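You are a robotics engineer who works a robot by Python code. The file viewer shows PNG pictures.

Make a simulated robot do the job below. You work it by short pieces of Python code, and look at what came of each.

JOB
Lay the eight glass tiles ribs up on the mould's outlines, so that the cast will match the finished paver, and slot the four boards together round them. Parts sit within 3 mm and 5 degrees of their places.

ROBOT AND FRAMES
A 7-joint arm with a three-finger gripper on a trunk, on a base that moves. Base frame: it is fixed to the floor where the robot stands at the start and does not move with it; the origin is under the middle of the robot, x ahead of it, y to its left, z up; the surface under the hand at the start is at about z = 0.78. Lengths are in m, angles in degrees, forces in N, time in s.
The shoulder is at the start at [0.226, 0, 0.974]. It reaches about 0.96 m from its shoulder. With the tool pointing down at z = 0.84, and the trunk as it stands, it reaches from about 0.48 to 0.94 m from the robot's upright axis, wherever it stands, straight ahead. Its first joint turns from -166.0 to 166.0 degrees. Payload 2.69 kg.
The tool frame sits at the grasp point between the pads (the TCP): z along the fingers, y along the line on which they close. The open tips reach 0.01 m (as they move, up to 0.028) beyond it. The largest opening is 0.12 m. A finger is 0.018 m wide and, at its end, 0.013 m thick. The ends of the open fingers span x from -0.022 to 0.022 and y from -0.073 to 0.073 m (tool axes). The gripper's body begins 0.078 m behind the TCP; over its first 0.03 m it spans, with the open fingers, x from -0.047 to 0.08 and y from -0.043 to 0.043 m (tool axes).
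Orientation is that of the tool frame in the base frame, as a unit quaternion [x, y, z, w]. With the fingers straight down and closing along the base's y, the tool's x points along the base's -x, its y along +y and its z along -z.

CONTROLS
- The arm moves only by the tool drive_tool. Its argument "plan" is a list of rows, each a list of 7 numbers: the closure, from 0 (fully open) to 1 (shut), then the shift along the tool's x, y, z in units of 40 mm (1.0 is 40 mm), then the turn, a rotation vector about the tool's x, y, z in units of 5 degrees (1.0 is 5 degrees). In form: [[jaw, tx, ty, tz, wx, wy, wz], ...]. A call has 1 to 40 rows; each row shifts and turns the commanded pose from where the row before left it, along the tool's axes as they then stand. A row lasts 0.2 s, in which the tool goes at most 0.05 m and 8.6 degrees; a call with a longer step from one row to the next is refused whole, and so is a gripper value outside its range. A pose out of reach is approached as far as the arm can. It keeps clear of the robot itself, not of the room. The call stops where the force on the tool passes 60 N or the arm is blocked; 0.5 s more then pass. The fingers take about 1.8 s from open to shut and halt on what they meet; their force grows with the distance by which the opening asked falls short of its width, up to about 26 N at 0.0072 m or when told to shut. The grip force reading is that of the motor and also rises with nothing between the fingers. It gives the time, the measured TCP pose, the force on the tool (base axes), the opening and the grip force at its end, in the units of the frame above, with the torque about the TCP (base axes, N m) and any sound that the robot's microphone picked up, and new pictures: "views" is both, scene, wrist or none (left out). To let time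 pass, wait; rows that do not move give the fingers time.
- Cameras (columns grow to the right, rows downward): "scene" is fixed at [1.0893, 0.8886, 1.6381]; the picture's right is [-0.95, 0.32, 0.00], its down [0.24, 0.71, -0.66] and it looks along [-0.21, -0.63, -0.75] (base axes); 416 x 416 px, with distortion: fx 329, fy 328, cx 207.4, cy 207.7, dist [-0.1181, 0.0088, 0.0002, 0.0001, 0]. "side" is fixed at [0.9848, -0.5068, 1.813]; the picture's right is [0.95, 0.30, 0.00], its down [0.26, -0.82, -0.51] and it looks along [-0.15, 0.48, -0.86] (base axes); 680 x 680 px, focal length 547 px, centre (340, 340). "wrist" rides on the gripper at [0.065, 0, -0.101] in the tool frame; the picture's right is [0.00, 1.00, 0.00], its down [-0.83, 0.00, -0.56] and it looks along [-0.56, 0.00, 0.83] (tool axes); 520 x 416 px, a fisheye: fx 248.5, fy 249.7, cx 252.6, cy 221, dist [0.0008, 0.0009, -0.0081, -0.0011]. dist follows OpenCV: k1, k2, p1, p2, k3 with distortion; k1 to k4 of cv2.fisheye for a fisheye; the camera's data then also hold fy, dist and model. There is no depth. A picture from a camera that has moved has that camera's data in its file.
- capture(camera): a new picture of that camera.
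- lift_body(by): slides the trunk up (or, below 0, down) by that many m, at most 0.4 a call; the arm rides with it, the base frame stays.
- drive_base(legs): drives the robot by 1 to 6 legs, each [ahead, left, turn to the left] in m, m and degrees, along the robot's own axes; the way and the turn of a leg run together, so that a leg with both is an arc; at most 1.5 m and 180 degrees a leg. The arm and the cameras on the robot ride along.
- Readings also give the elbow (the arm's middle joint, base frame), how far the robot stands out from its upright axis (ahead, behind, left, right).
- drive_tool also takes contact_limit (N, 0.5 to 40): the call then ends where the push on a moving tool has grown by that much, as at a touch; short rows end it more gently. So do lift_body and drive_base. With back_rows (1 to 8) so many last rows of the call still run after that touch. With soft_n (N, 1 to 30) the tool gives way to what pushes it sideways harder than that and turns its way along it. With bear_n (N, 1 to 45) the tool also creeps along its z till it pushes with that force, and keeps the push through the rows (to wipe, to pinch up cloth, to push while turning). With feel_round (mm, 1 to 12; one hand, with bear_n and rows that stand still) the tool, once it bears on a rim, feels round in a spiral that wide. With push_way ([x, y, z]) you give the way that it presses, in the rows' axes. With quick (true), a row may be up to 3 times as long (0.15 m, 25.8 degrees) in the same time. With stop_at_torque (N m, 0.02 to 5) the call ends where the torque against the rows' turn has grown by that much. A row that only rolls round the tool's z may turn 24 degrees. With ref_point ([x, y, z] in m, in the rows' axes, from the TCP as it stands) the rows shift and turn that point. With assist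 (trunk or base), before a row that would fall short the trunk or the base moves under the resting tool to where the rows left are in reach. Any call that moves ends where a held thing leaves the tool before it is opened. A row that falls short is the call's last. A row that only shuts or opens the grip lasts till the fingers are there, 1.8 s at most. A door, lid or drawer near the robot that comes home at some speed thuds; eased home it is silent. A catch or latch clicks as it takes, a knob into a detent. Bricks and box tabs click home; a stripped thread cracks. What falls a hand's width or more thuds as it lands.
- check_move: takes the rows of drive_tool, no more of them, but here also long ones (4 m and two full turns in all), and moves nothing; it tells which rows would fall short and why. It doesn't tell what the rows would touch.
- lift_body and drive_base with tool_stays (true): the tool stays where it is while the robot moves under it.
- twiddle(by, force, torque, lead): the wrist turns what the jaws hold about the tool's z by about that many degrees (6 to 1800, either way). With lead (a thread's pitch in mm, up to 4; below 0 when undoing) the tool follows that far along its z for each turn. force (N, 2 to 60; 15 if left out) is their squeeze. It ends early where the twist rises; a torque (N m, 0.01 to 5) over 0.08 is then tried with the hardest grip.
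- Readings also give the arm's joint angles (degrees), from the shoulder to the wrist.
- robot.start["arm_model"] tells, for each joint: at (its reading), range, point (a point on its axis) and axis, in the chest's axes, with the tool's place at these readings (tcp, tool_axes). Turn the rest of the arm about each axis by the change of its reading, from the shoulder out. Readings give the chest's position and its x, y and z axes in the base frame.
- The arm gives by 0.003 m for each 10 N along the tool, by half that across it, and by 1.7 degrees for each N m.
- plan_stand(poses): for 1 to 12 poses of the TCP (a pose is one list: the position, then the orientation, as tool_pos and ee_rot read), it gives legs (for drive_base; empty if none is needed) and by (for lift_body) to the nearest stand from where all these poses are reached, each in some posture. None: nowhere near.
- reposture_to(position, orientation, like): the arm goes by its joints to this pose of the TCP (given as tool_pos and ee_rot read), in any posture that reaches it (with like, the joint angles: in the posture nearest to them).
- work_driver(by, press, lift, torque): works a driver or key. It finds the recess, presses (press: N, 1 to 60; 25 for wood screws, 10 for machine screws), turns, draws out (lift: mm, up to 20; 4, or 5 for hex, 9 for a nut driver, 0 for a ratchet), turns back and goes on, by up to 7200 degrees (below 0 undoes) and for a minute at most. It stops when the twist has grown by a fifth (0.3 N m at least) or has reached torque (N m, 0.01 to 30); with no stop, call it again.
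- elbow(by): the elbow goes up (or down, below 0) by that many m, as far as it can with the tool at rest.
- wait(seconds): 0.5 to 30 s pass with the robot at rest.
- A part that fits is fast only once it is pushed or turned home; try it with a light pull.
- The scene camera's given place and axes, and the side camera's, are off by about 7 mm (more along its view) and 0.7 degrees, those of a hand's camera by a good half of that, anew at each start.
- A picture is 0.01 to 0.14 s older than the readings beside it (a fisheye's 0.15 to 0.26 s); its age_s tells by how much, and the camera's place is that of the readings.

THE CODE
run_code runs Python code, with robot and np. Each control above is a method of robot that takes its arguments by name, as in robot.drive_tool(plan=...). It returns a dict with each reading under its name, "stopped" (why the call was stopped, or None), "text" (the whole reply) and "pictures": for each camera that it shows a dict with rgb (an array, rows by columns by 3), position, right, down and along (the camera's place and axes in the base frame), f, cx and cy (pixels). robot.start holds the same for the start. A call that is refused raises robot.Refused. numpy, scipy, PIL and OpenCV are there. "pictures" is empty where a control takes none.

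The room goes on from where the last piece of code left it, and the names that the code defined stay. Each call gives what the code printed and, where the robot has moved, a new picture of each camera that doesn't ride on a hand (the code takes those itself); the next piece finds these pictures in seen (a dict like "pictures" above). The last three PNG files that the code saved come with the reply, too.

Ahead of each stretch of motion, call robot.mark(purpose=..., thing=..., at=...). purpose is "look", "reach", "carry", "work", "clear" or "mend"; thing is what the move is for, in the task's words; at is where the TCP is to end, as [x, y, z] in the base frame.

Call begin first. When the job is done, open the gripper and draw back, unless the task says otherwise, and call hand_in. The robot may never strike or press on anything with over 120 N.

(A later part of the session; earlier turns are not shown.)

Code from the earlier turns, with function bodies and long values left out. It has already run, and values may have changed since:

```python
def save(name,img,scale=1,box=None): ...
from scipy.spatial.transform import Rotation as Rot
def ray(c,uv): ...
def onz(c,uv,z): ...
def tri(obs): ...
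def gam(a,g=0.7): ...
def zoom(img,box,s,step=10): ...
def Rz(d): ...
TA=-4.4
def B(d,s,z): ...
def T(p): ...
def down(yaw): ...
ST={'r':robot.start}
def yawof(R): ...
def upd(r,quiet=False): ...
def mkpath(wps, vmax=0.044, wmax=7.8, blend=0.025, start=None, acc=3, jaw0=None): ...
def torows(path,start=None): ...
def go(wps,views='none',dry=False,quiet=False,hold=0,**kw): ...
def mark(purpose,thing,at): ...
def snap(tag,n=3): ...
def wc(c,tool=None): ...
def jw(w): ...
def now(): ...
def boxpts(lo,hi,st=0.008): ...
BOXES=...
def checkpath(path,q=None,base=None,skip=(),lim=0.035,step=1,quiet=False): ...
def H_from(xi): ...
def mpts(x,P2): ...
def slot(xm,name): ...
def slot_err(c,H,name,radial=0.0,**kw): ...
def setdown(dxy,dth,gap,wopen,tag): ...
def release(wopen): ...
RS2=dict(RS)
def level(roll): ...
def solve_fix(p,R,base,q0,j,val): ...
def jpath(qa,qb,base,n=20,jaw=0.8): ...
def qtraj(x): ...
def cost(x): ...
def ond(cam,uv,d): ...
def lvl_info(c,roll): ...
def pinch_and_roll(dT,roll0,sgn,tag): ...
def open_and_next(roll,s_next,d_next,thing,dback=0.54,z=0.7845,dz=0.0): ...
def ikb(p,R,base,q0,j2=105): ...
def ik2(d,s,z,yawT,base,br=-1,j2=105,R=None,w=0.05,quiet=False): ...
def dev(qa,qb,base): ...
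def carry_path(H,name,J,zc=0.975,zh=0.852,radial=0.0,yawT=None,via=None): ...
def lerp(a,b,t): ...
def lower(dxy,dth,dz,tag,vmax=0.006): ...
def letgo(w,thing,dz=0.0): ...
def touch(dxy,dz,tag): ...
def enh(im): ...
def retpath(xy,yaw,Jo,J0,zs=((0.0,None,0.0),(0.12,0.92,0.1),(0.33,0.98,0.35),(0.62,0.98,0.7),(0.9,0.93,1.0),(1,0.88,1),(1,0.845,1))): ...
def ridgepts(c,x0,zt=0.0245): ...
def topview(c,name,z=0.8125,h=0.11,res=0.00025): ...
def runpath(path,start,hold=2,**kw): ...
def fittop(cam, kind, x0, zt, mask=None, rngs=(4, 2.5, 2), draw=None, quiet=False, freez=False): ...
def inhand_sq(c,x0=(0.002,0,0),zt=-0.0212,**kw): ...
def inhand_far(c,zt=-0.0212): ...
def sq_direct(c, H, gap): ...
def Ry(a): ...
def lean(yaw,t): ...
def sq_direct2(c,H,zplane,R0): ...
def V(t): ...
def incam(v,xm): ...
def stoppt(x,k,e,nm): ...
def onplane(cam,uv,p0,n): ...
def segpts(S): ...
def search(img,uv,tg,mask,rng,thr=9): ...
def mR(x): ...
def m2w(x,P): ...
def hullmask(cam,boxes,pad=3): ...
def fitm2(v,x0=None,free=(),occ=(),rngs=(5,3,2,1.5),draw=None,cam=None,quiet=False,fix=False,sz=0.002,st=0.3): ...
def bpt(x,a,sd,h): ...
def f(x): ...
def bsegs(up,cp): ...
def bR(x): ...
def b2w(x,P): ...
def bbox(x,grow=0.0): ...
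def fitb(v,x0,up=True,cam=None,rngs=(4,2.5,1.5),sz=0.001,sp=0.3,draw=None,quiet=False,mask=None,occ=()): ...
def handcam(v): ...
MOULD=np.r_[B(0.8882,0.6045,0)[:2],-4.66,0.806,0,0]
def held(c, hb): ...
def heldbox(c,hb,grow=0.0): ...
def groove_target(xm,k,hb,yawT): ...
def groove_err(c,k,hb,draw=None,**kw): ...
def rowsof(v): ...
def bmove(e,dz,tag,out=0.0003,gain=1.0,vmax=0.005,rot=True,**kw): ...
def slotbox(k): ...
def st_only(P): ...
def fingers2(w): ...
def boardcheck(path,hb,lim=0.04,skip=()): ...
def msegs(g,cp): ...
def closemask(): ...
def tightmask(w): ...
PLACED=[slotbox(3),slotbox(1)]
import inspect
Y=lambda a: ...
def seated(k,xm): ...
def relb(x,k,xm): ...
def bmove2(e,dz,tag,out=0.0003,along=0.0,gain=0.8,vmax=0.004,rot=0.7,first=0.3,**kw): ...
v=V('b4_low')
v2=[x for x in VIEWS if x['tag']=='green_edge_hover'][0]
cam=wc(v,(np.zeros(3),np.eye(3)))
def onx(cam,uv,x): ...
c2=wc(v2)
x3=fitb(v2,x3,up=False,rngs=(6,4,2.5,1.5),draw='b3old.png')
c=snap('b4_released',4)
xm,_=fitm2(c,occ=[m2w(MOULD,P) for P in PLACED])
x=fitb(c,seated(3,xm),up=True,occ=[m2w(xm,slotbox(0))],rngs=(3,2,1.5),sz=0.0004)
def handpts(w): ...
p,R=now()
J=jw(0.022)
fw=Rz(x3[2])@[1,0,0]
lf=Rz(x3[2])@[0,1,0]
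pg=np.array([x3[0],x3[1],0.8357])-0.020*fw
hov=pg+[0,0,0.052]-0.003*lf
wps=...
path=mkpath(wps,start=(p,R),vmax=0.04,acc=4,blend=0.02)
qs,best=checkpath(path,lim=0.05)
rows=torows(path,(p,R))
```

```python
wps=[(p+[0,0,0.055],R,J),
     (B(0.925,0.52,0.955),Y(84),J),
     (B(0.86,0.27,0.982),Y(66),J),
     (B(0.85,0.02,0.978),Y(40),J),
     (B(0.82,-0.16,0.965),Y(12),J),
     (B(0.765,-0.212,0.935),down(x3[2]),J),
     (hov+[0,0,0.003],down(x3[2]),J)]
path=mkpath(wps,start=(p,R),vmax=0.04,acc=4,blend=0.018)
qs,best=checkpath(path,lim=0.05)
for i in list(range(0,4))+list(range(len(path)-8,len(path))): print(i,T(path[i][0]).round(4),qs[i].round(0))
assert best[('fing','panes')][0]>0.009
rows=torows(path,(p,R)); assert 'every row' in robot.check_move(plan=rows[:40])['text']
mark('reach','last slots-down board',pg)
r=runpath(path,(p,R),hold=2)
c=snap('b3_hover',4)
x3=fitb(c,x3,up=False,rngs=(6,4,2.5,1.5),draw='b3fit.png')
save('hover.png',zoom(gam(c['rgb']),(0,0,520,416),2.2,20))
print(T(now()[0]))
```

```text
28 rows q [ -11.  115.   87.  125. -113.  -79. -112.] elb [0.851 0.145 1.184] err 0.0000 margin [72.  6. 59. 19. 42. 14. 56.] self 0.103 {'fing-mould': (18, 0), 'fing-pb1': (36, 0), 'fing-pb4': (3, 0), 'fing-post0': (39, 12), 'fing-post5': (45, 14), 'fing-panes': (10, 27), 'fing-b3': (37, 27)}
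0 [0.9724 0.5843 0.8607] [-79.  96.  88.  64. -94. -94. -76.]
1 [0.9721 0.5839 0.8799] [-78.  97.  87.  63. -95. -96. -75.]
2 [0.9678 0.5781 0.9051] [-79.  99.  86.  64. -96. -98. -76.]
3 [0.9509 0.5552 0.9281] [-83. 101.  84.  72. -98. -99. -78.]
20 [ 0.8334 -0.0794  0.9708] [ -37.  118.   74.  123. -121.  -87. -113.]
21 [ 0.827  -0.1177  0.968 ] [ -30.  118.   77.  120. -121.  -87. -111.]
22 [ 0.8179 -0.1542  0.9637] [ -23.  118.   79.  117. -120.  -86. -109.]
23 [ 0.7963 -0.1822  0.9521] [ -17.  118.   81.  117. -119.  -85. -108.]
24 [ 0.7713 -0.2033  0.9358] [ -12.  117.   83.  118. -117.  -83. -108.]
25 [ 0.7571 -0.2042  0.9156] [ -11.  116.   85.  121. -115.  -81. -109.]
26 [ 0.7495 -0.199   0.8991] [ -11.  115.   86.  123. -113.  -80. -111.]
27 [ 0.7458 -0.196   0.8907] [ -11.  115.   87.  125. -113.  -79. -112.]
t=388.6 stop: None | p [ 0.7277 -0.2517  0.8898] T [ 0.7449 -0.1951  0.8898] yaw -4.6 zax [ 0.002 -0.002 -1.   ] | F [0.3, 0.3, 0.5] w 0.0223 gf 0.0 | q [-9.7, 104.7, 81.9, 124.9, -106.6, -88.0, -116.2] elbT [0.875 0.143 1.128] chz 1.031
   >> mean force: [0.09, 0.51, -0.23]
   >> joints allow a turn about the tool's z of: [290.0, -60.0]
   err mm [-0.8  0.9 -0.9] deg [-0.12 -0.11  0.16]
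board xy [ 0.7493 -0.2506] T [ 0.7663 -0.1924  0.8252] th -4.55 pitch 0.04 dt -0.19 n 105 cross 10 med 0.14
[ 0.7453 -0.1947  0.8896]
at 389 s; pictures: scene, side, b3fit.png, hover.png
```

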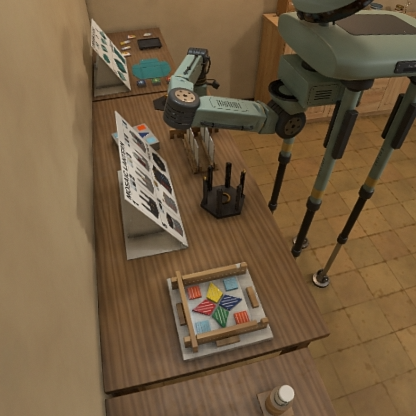

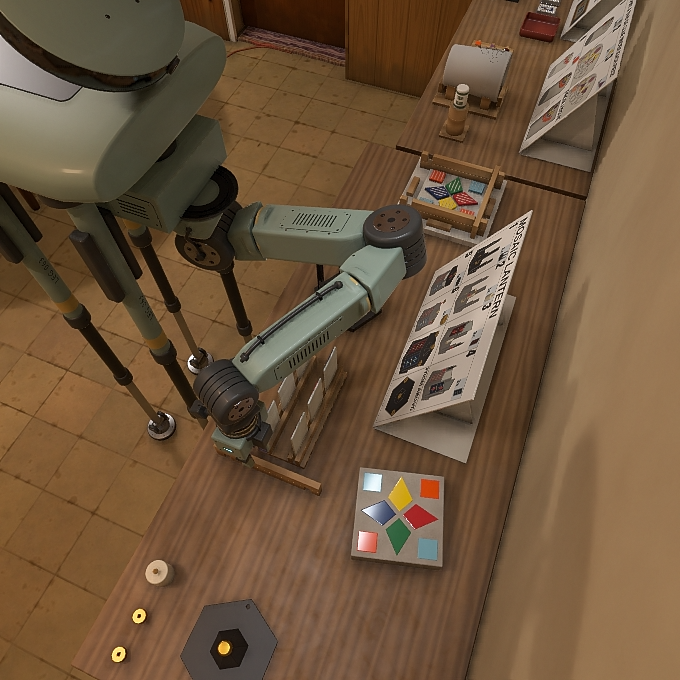

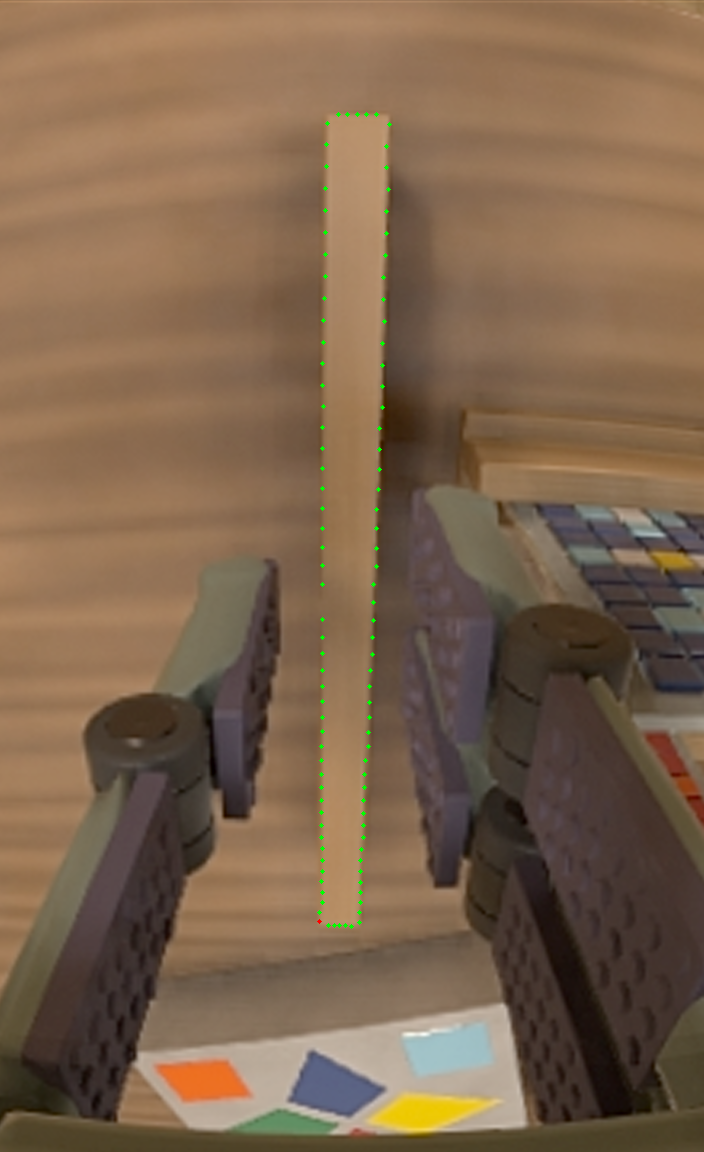

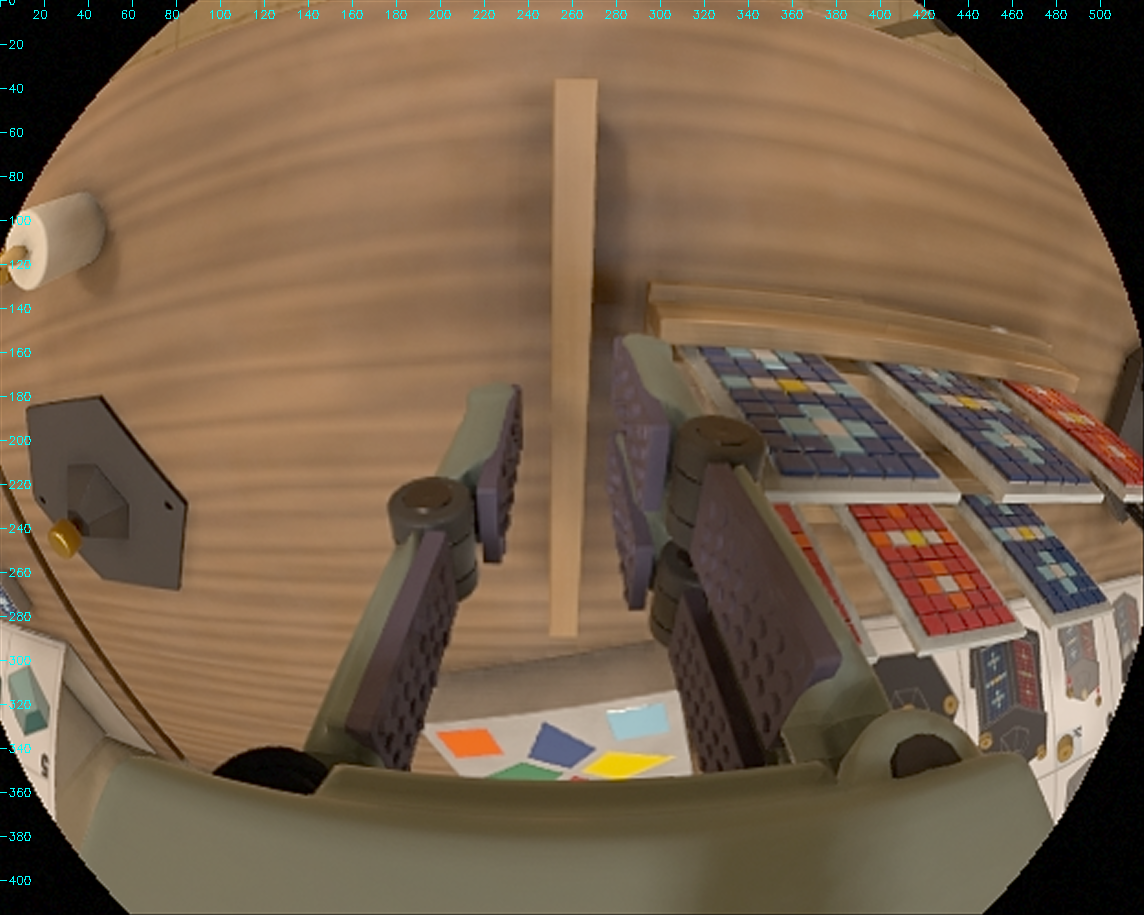

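```python
cw=wc(c)
print('pane far top corner',T(onz(cw,(435.5,226),0.902)[0]).round(4),'near edge low',T(onz(cw,(309,157.5),0.805)[0]).round(4),'rail end',T(onz(cw,(300,145),0.805)[0]).round(4))
p,R=now(); J=jw(0.022)
fw=Rz(x3[2])@[1,0,0]; lf=Rz(x3[2])@[0,1,0]
pg=np.array([x3[0],x3[1],x3[3]+0.010])-0.021*fw-0.0014*lf
wps=[(pg+[0,0,0.03]-0.0005*lf,down(x3[2]),J),(pg,down(x3[2]),J)]
path=mkpath(wps,start=(p,R),vmax=0.005,acc=2,blend=0.005)
qs,best=checkpath(path,lim=0.05)
assert best[('fing','panes')][0]>0.005 and T(onz(cw,(435.5,226),0.902)[0])[1]>-0.103
mark('reach','last slots-down board',pg)
r=runpath(path,(p,R),hold=2,contact_limit=4)
c=snap('b3_low',4)
hb=fitb(c,[0.021,0.0012,0.1,-0.010,0],up=False,cam=handcam(c),draw='b3fit.png'); print(hb)
save('hover.png',zoom(gam(c['rgb']),(0,0,520,416),2.2,20))
```

```text
pane far top corner [ 0.7439 -0.0996  0.902 ] near edge low [ 0.746  -0.1525  0.805 ] rail end [ 0.7361 -0.1606  0.805 ]
12 rows q [ -10.  101.   89.  127. -100.  -84. -117.] elb [0.878 0.141 1.102] err 0.0000 margin [154.  19.  58.  20.  58.  27.  55.] self 0.226 {'fing-panes': (5, 11), 'fing-b3': (4, 11), 'fing-rack': (5, 11), 'body-panes': (11, 11)}
t=391.9 stop: None | p [ 0.7275 -0.2517  0.8334] T [ 0.7447 -0.1951  0.8334] yaw -4.6 zax [-0.    -0.002 -1.   ] | F [0.4, 0.1, 0.8] w 0.0223 gf 0.1 | q [-9.0, 101.0, 89.2, 126.8, -99.2, -84.0, -117.6] elbT [0.879 0.14  1.102] chz 1.0323
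   >> mean force: [-0.12, -0.13, 0.06]
   >> joints allow a turn about the tool's z of: [290.0, -60.0]
   err mm [-0.7 -1.3 -1.8] deg [-0.11  0.   -0.03]
board xy [0.0213 0.001 ] T [ 0.0211  0.0027 -0.0091] th -0.07 pitch -0.02 dt -0.22 n 96 cross 10 med 0.26
[ 0.0213  0.001  -0.0698 -0.0091 -0.0162]
at 392 s; pictures: scene, side, b3fit.png, hover.png
```

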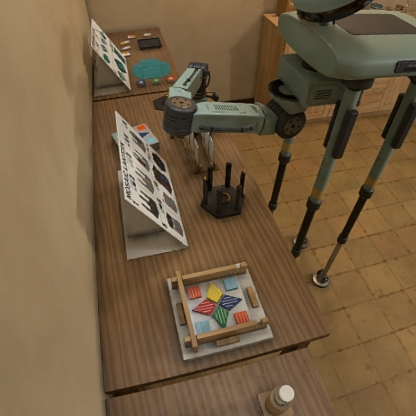

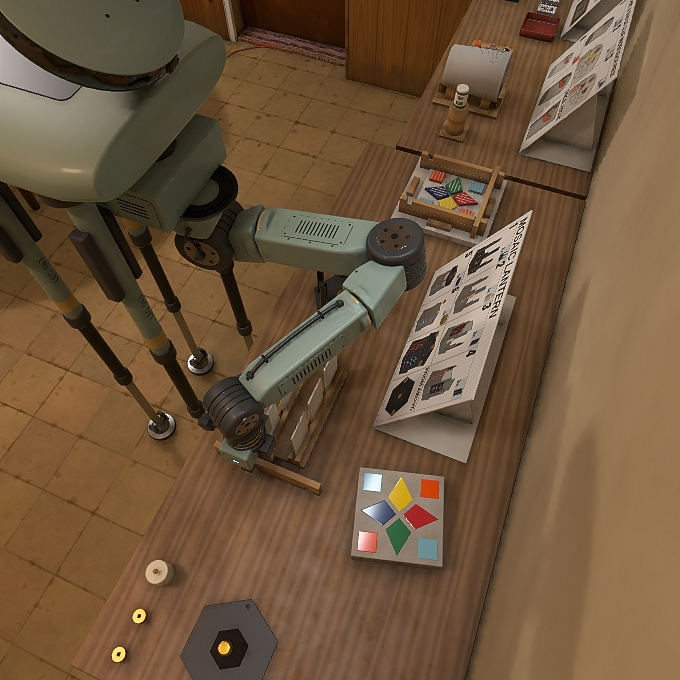

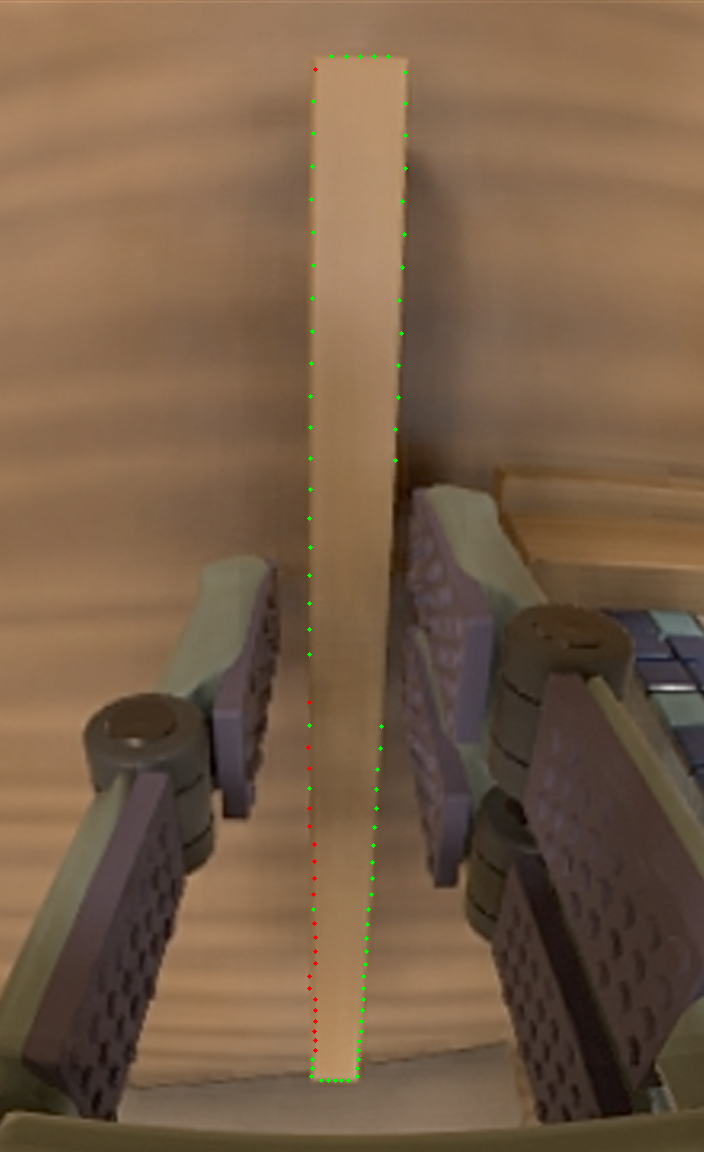

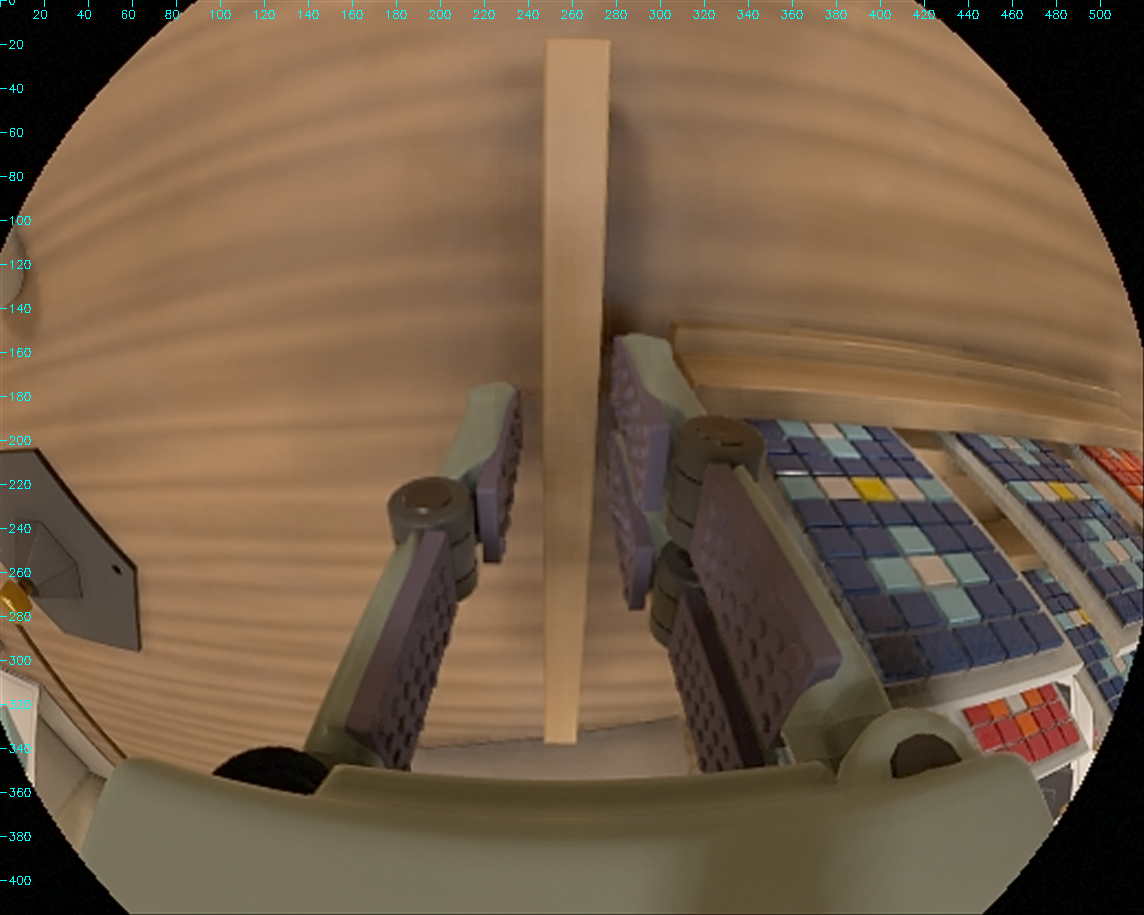

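```python
J=jw(0.0)
r=upd(robot.drive_tool(plan=[[J,0,0,0,0,0,0]]*3)); ST['jaw']=J
c=snap('b3_grip',4)
hb=fitb(c,[0.0213,0.0007,0.05,-0.0088,0],up=False,cam=handcam(c),draw='b3fit.png'); print(hb)
hb0=hb.copy()
BOXES.pop('b3',None)
pt,yw=groove_target(MOULD,2,hb,90); print(T(pt),yw-TA)
p,R=now()
hov=pt+[0,0,0.045+0.028]+B(-0.0012,0.001,0)
wps=[(p+[0,0,0.03]+B(0,-0.003,0),R,J),
     (B(0.765,-0.215,0.935),Y(0),J),
     (B(0.80,-0.205,0.985),Y(8),J),
     (B(0.83,-0.12,1.0),Y(35),J),
     (B(0.838,0.02,1.002),Y(66),J),
     (B(0.84,0.25,1.004),Y(88),J),
     (B(0.825,0.47,0.992),down(yw),J),
     (hov+B(0.003,-0.012,0.028),down(yw),J),
     (hov,down(yw),J)]
path=mkpath(wps,start=(p,R),vmax=0.036,acc=5,blend=0.022)
qs,best=checkpath(path,lim=0.05)
bb=boardcheck(path,hb,lim=0.06)
for i in range(0,len(path),1):
    if i<14 or i%3==0: print(i,T(path[i][0]).round(3),round(yawof(path[i][1])-TA),qs[i].round(0))
rows=torows(path,(p,R)); print(len(rows)); print(robot.check_move(plan=rows[:40])['text'])
```

```text
t=393.3 stop: None | p [ 0.7273 -0.2518  0.8333] T [ 0.7445 -0.1953  0.8333] yaw -4.9 zax [-0.004  0.    -1.   ] | F [0.3, 1.1, -0.1] w 0.0119 gf 26.0 | q [-9.0, 100.8, 89.2, 126.6, -99.4, -84.1, -117.1] elbT [0.881 0.141 1.1  ] chz 1.0323
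   >> mean force: [0.09, 0.02, -0.07]
   >> joints allow a turn about the tool's z of: [290.0, -60.0]
board xy [0.0214 0.0003] T [ 0.0213  0.0019 -0.0072] th 0.16 pitch -0.05 dt -0.31 n 77 cross 10 med 0.19
[ 0.0214  0.0003  0.1594 -0.0072 -0.0477]
[0.8032 0.5835 0.8524] 89.58057012331483
33 rows q [-103.   89.   70.   91.  -89. -110.  -77.] elb [0.479 0.478 1.036] err 0.0000 margin [61. 12. 59. 18. 42.  0. 27.] self 0.130 {'fing-panes': (9, 0), 'fing-rack': (19, 0), 'body-panes': (17, 0)}
board clearance {'panes': (35, 0), 'table': (8, 0), 'rack': (25, 0), 'post0': (34, 22), 'post5': (47, 19), 'post1': (40, 23), 'pb1': (27, 32), 'pb2': (27, 32), 'mould': (58, 32)}
0 [ 0.745 -0.196  0.841] -1 [  -9.  101.   88.  126. -100.  -85. -117.]
1 [ 0.746 -0.198  0.855] 0 [  -9.  102.   87.  126. -102.  -86. -116.]
2 [ 0.749 -0.201  0.875] 0 [  -9.  103.   84.  124. -104.  -87. -115.]
3 [ 0.756 -0.207  0.902] 0 [  -9.  105.   81.  121. -107.  -89. -114.]
4 [ 0.768 -0.212  0.934] 1 [  -9.  107.   78.  118. -110.  -92. -112.]
5 [ 0.785 -0.208  0.963] 5 [ -10.  109.   76.  114. -113.  -94. -113.]
6 [ 0.801 -0.196  0.983] 10 [ -13.  110.   74.  112. -115.  -96. -115.]
7 [ 0.811 -0.174  0.99 ] 18 [ -17.  111.   73.  114. -116.  -96. -119.]
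8 [ 0.819 -0.15   0.995] 25 [ -21.  112.   72.  115. -117.  -96. -124.]
9 [ 0.827 -0.124  0.998] 33 [ -26.  112.   71.  117. -119.  -96. -129.]
10 [ 0.831 -0.094  1.   ] 41 [ -32.  112.   69.  119. -120.  -96. -134.]
11 [ 0.833 -0.059  1.001] 48 [ -39.  112.   67.  122. -121.  -96. -138.]
12 [ 0.835 -0.025  1.001] 56 [ -45.  112.   66.  124. -122.  -96. -142.]
13 [0.837 0.01  1.002] 63 [ -52.  111.   64.  126. -122.  -97. -145.]
15 [0.839 0.081 1.003] 72 [ -64.  108.   61.  128. -122. -100. -144.]
18 [0.839 0.187 1.003] 82 [ -79.  103.   60.  127. -119. -105. -138.]
21 [0.837 0.293 1.002] 88 [ -90.   98.   60.  122. -113. -111. -127.]
24 [0.83  0.399 0.996] 89 [ -97.   94.   61.  112. -105. -115. -109.]
27 [0.819 0.503 0.98 ] 90 [-101.   92.   65.  100.  -97. -114.  -91.]
30 [0.805 0.574 0.942] 90 [-102.   90.   68.   92.  -90. -112.  -79.]
33
every row is in reach
at 393 s; pictures: scene, side, b3fit.png
```

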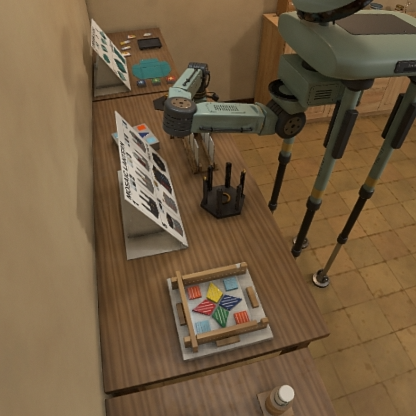

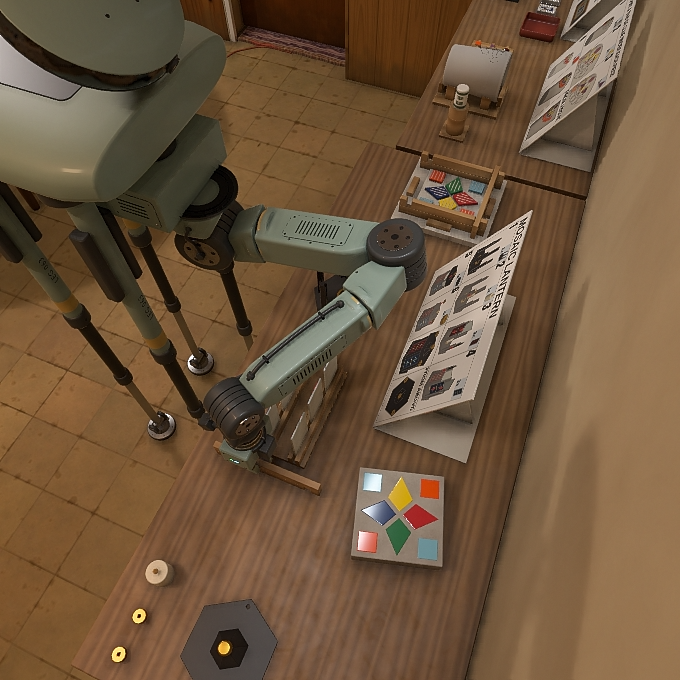

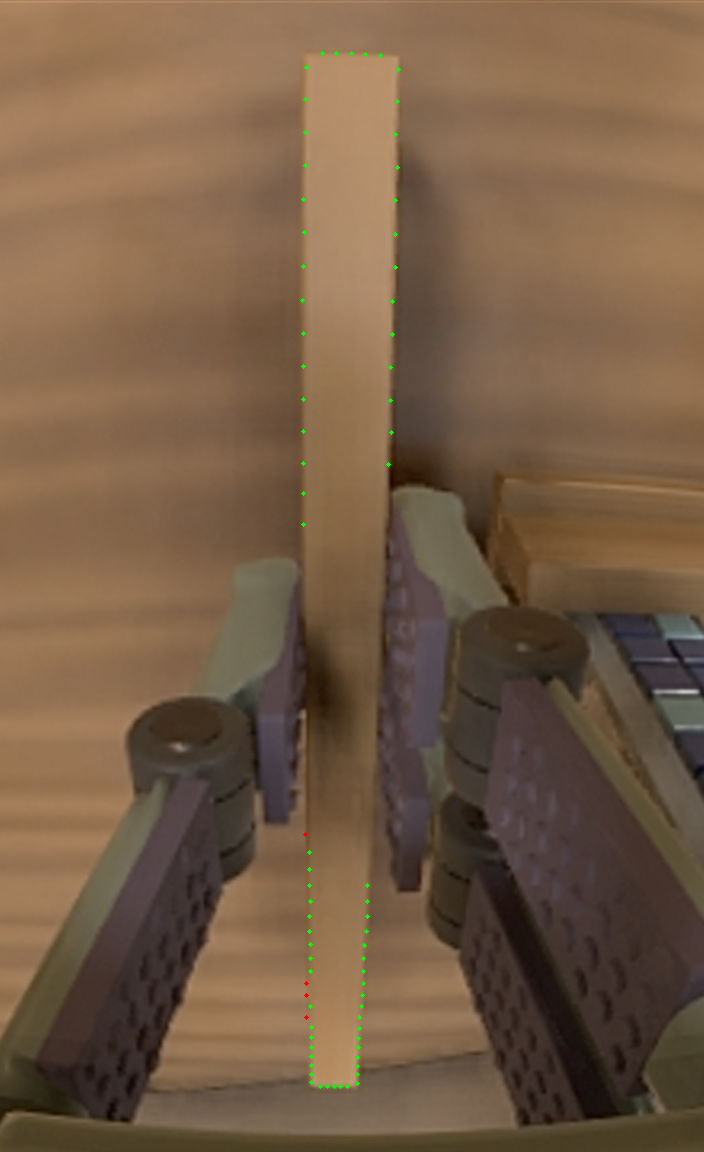

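```python
wps=[(p+[0,0,0.03]+B(0,-0.003,0),R,J),
     (B(0.765,-0.215,0.935),Y(0),J),
     (B(0.805,-0.205,0.985),Y(8),J),
     (B(0.84,-0.12,1.0),Y(36),J),
     (B(0.855,0.02,1.0),Y(68),J),
     (B(0.87,0.25,0.998),Y(88),J),
     (B(0.85,0.46,0.975),down(yw),J),
     (hov+B(0.006,-0.016,0.02),down(yw),J),
     (hov,down(yw),J)]
path=mkpath(wps,start=(p,R),vmax=0.036,acc=5,blend=0.022)
qs,best=checkpath(path,lim=0.05)
bb=boardcheck(path,hb,lim=0.06)
assert all(v[0]>0.03 for k,v in bb.items() if k.startswith('post') or k in('stand','panes'))
rows=torows(path,(p,R)); assert 'every row' in robot.check_move(plan=rows[:40])['text']
mark('carry','last slots-down board',pt)
r=runpath(path,(p,R),hold=3)
c=snap('b3_over',4)
hb1=fitb(c,hb,up=False,cam=handcam(c),draw='b3fit.png'); print(hb1)
e=groove_err(c,2,hb,draw='mfit.png'); xm=e['xm']
for k in (3,1):
    x=fitb(c,seated(k,xm),up=True,occ=[heldbox(c,hb),m2w(xm,slotbox(0))],rngs=(3,2,1.5),sz=0.0004); relb(x,k,xm)
x=fitb(c,seated(0,xm),up=False,occ=[heldbox(c,hb)],rngs=(3,2,1.5),sz=0.0004); relb(x,0,xm)
```

```text
33 rows q [-103.   90.   71.   91.  -91. -109.  -77.] elb [0.476 0.478 1.046] err 0.0000 margin [61. 12. 59. 21. 43.  4. 27.] self 0.129 {'fing-panes': (9, 0), 'fing-rack': (19, 0), 'body-panes': (17, 0)}
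board clearance {'panes': (35, 0), 'table': (8, 0), 'rack': (25, 0), 'stand': (55, 10), 'post0': (33, 22), 'post1': (54, 24), 'pb1': (27, 32), 'pb2': (27, 32), 'mould': (58, 32)}
t=400.6 stop: None | p [0.8427 0.522  0.9281] T [0.8002 0.5851 0.9281] yaw 85.4 zax [ 0.002  0.004 -1.   ] | F [0.0, -0.1, 0.8] w 0.0119 gf 25.8 | q [-106.6, 101.3, 81.3, 91.2, -101.4, -98.1, -76.5] elbT [0.46  0.469 1.104] chz 1.0297
   >> mean force: [0.08, 0.17, -0.82]
   >> joints allow a turn about the tool's z of: [250.0, -90.0]
   err mm [-1.8  0.7  2.7] deg [ 0.24 -0.09  0.2 ]
board xy [0.0216 0.0003] T [ 0.0215  0.0019 -0.0073] th 0.18 pitch -0.04 dt -0.01 n 77 cross 10 med 0.16
[ 0.0216  0.0003  0.1845 -0.0073 -0.0386]
mould2 T [0.8885 0.6057 0.8061] th -4.62 tilt [-0.02  0.01] n 71 med 0.13 {}
bottom centre: out 3.00 along -0.55 gap 75.95 | yaw to go -0.13 | end rise(+v) -0.62 mm | lean out 0.09 deg | to go T [ 3.   -0.56]
board xy [0.926  0.4507] T [0.8887 0.5204 0.8453] th -4.82 pitch 0.01 dt -0.50 n 76 cross 10 med 0.26
  board k 3 offset mould x,y,z mm [ 0.56 -0.21 -0.02] yaw -0.21 pitch 0.01
board xy [0.9396 0.6204] T [0.8892 0.6907 0.8453] th -4.76 pitch 0.00 dt 0.31 n 40 cross 5 med 0.10
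  board k 1 offset mould x,y,z mm [ 0.39 -0.15  0.  ] yaw -0.14 pitch 0.00
board xy [1.0175 0.5286] T [0.974  0.6051 0.8453] th 85.50 pitch 0.05 dt 0.31 n 105 cross 10 med 0.07
  board k 0 offset mould x,y,z mm [ 0.38 -0.27 -0.06] yaw 0.12 pitch 0.05
at 401 s; pictures: scene, side, b3fit.png, mfit.png
```

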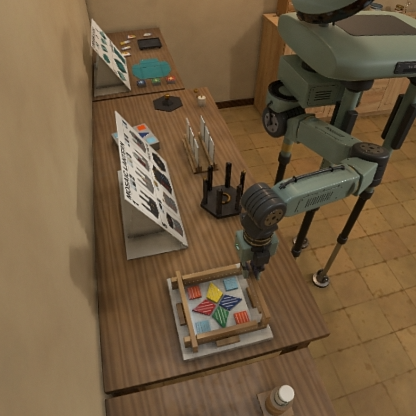

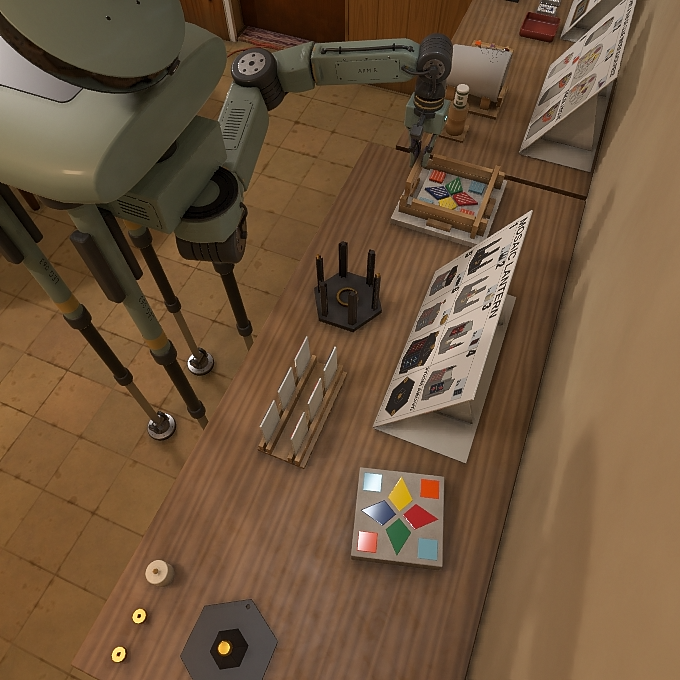

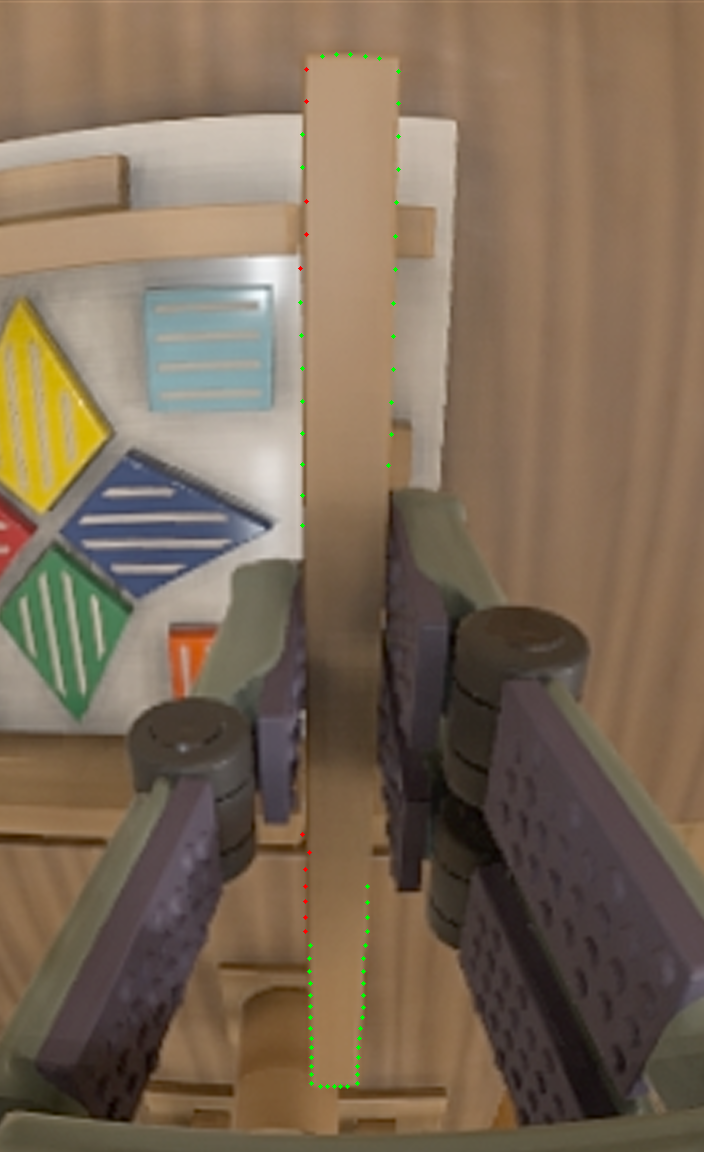

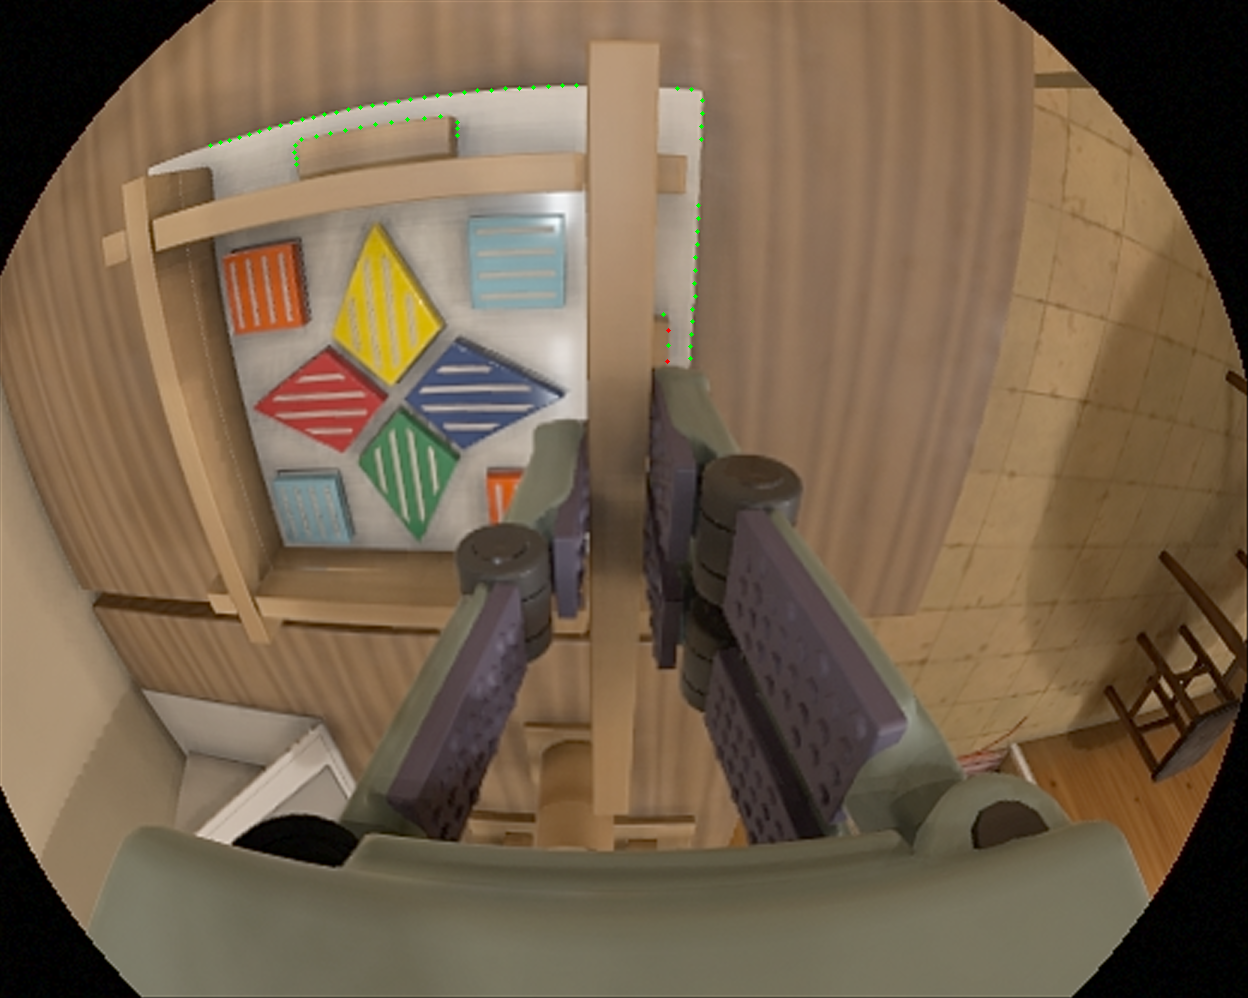

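```python
hb=(hb0+hb1)/2
def bmove3(e,dz,tag,out=0.0003,along=0.0,gain=0.8,vmax=0.004,rot=0.7,tilt=0.7,first=0.3,**kw):
    p,R=now(); J=ST['jaw']
    w=np.cross(e['Rb'][:,2],[0,0,1.0])*tilt
    Q=Rz(e['dth']*rot)@Rot.from_rotvec(w).as_matrix(); dv=(e['tog']+e['u']*out+e['v']*along)*[gain,gain,0]
    p1=e['bot']+Q@(p-e['bot'])+dv
    r=go([(p1+[0,0,-dz*first],Q@R,J),(p1+[0,0,-dz],Q@R,J)],start=(p,R),vmax=vmax,acc=2,blend=0,hold=2,**kw); return snap(tag,4)
def chk3(c):
    e=groove_err(c,2,hb,draw='mfit.png'); xm=e['xm']
    for k in (3,1):
        x=fitb(c,seated(k,xm),up=True,occ=[heldbox(c,hb),m2w(xm,slotbox(0))],rngs=(3,2,1.5),sz=0.0004,quiet=True); relb(x,k,xm)
    x=fitb(c,seated(0,xm),up=False,occ=[heldbox(c,hb)],rngs=(3,2,1.5),sz=0.0004,quiet=True); relb(x,0,xm)
    print(fitb(c,hb,up=False,cam=handcam(c),quiet=True))
    save('z1.png',zoom(gam(c['rgb']),(180,20,340,140),7,0))
    return e
e=groove_err(c,2,hb)
c=bmove3(e,e['gap']-0.052,'b3_o2',out=0.0003,along=0.0001,gain=0.85,vmax=0.006,first=0.6)
e=chk3(c)
```

```text
mould2 T [0.8885 0.6057 0.8061] th -4.62 tilt [-0.02  0.01] n 71 med 0.13 {}
bottom centre: out 3.00 along -0.66 gap 75.91 | yaw to go -0.14 | end rise(+v) -0.61 mm | lean out 0.09 deg | to go T [ 2.99 -0.68]
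t=402.3 stop: None | p [0.8471 0.5207 0.9058] T [0.8047 0.5842 0.9058] yaw 85.4 zax [ 0.002  0.004 -1.   ] | F [0.3, -0.6, -0.3] w 0.0119 gf 25.7 | q [-106.4, 99.4, 82.6, 92.3, -99.5, -96.7, -77.2] elbT [0.465 0.47  1.093] chz 1.0297
   >> mean force: [-0.66, -0.26, -0.97]
   >> joints allow a turn about the tool's z of: [250.0, -90.0]
   err mm [ 1.8 -0.5  1.3] deg [ 0.19 -0.06  0.13]
mould2 T [0.8885 0.607  0.8066] th -4.55 tilt [-0.06 -0.  ] n 66 med 0.10 {}
bottom centre: out -0.34 along 1.05 gap 53.55 | yaw to go -0.08 | end rise(+v) -0.74 mm | lean out 0.06 deg | to go T [-0.34  1.05]
  board k 3 offset mould x,y,z mm [-1.8  -0.15  1.58] yaw -0.25 pitch -0.14
  board k 1 offset mould x,y,z mm [0.7 0.4 0. ] yaw -0.37 pitch 0.00
  board k 0 offset mould x,y,z mm [ 0.57 -0.31 -0.  ] yaw 0.13 pitch 0.00
[ 0.0215  0.0003  0.2231 -0.0071 -0.0826]
at 402 s; pictures: scene, side, mfit.png, z1.png
```

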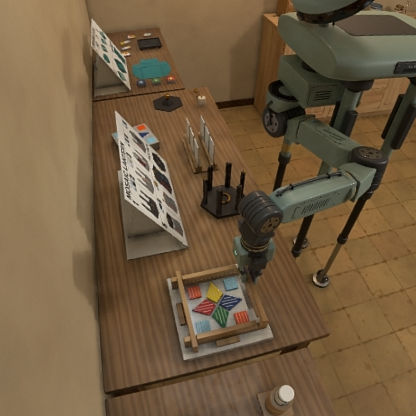

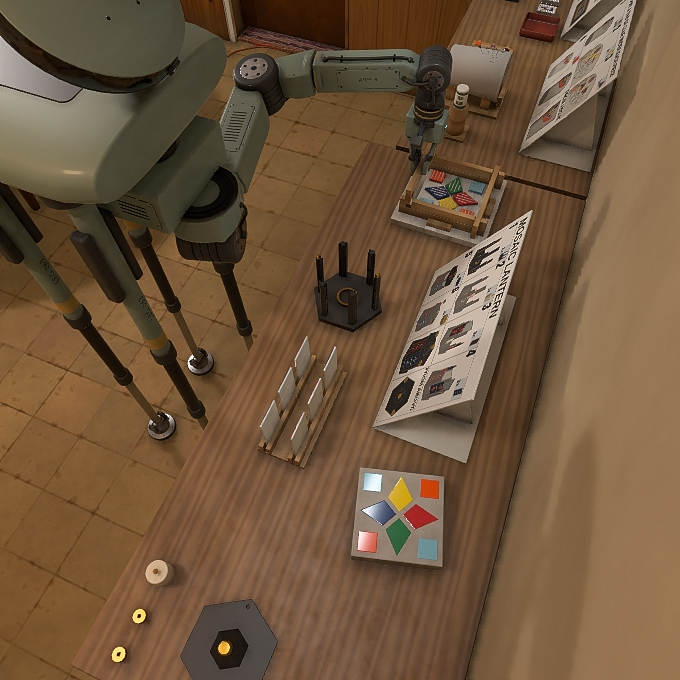

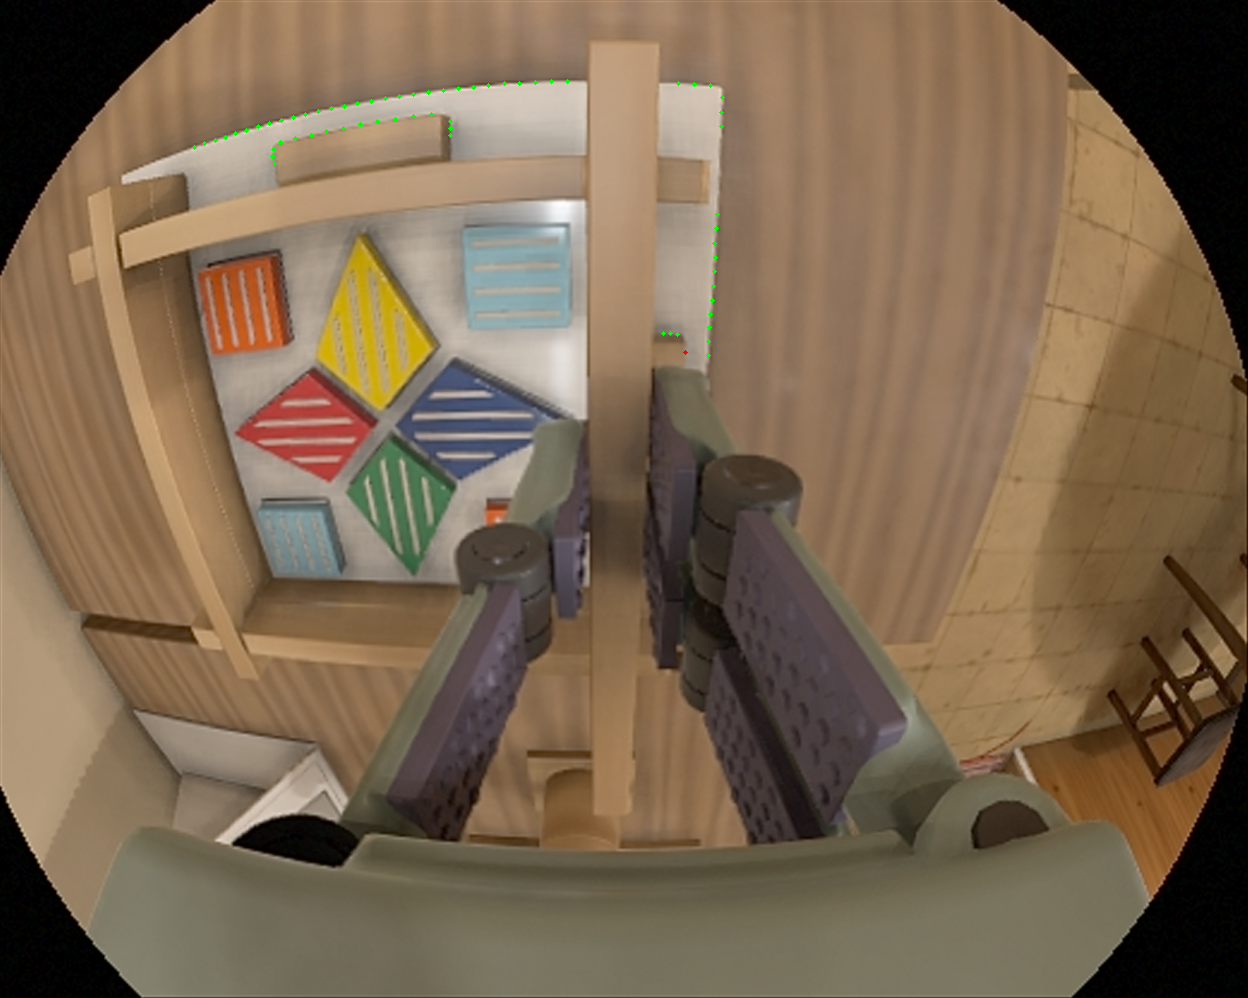

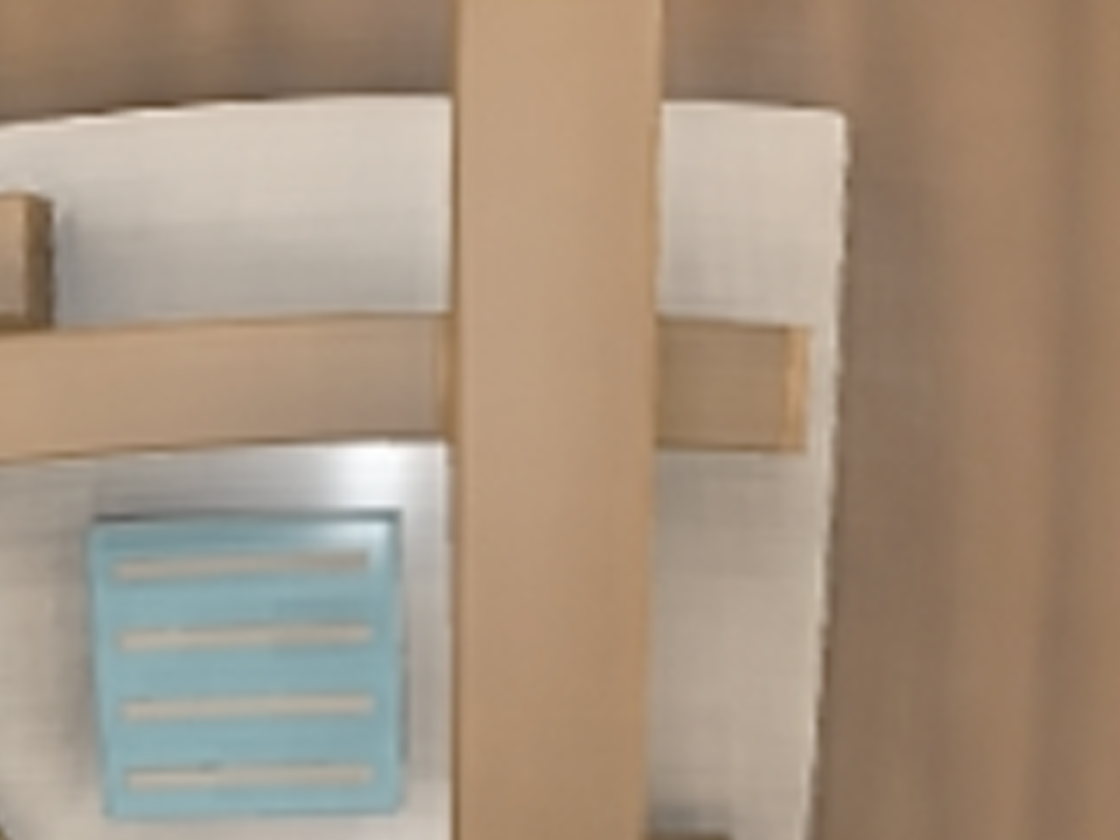

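```python
c=bmove3(e,e['gap']-0.028,'b3_o3',out=0.0001,along=0.0001,gain=0.7,vmax=0.003,first=0.25,contact_limit=5)
e=chk3(c)
```

```text
t=404.9 stop: None | p [0.8458 0.5202 0.8802] T [0.8034 0.5836 0.8802] yaw 85.4 zax [ 0.001 -0.001 -1.   ] | F [0.6, -0.1, -0.3] w 0.0119 gf 25.9 | q [-106.6, 97.2, 84.8, 93.3, -97.7, -94.7, -77.4] elbT [0.459 0.474 1.083] chz 1.0315
   >> mean force: [-0.23, 0.3, -0.18]
   >> joints allow a turn about the tool's z of: [250.0, -90.0]
   err mm [-0.3 -1.8 -0.8] deg [-0.14 -0.06  0.08]
mould2 T [0.8886 0.6055 0.8056] th -4.65 tilt [-0.01 -0.  ] n 66 med 0.10 {}
bottom centre: out 0.09 along 0.84 gap 28.05 | yaw to go -0.13 | end rise(+v) 0.09 mm | lean out 0.10 deg | to go T [0.09 0.84]
  board k 3 offset mould x,y,z mm [-1.07 -0.85 -0.  ] yaw 0.10 pitch 0.02
  board k 1 offset mould x,y,z mm [ 0.   -0.25  0.04] yaw -0.06 pitch -0.03
  board k 0 offset mould x,y,z mm [0.95 0.51 0.  ] yaw 0.09 pitch -0.00
[ 0.0217  0.0003  0.1958 -0.0072 -0.0125]
at 405 s; pictures: scene, side, mfit.png, z1.png
```

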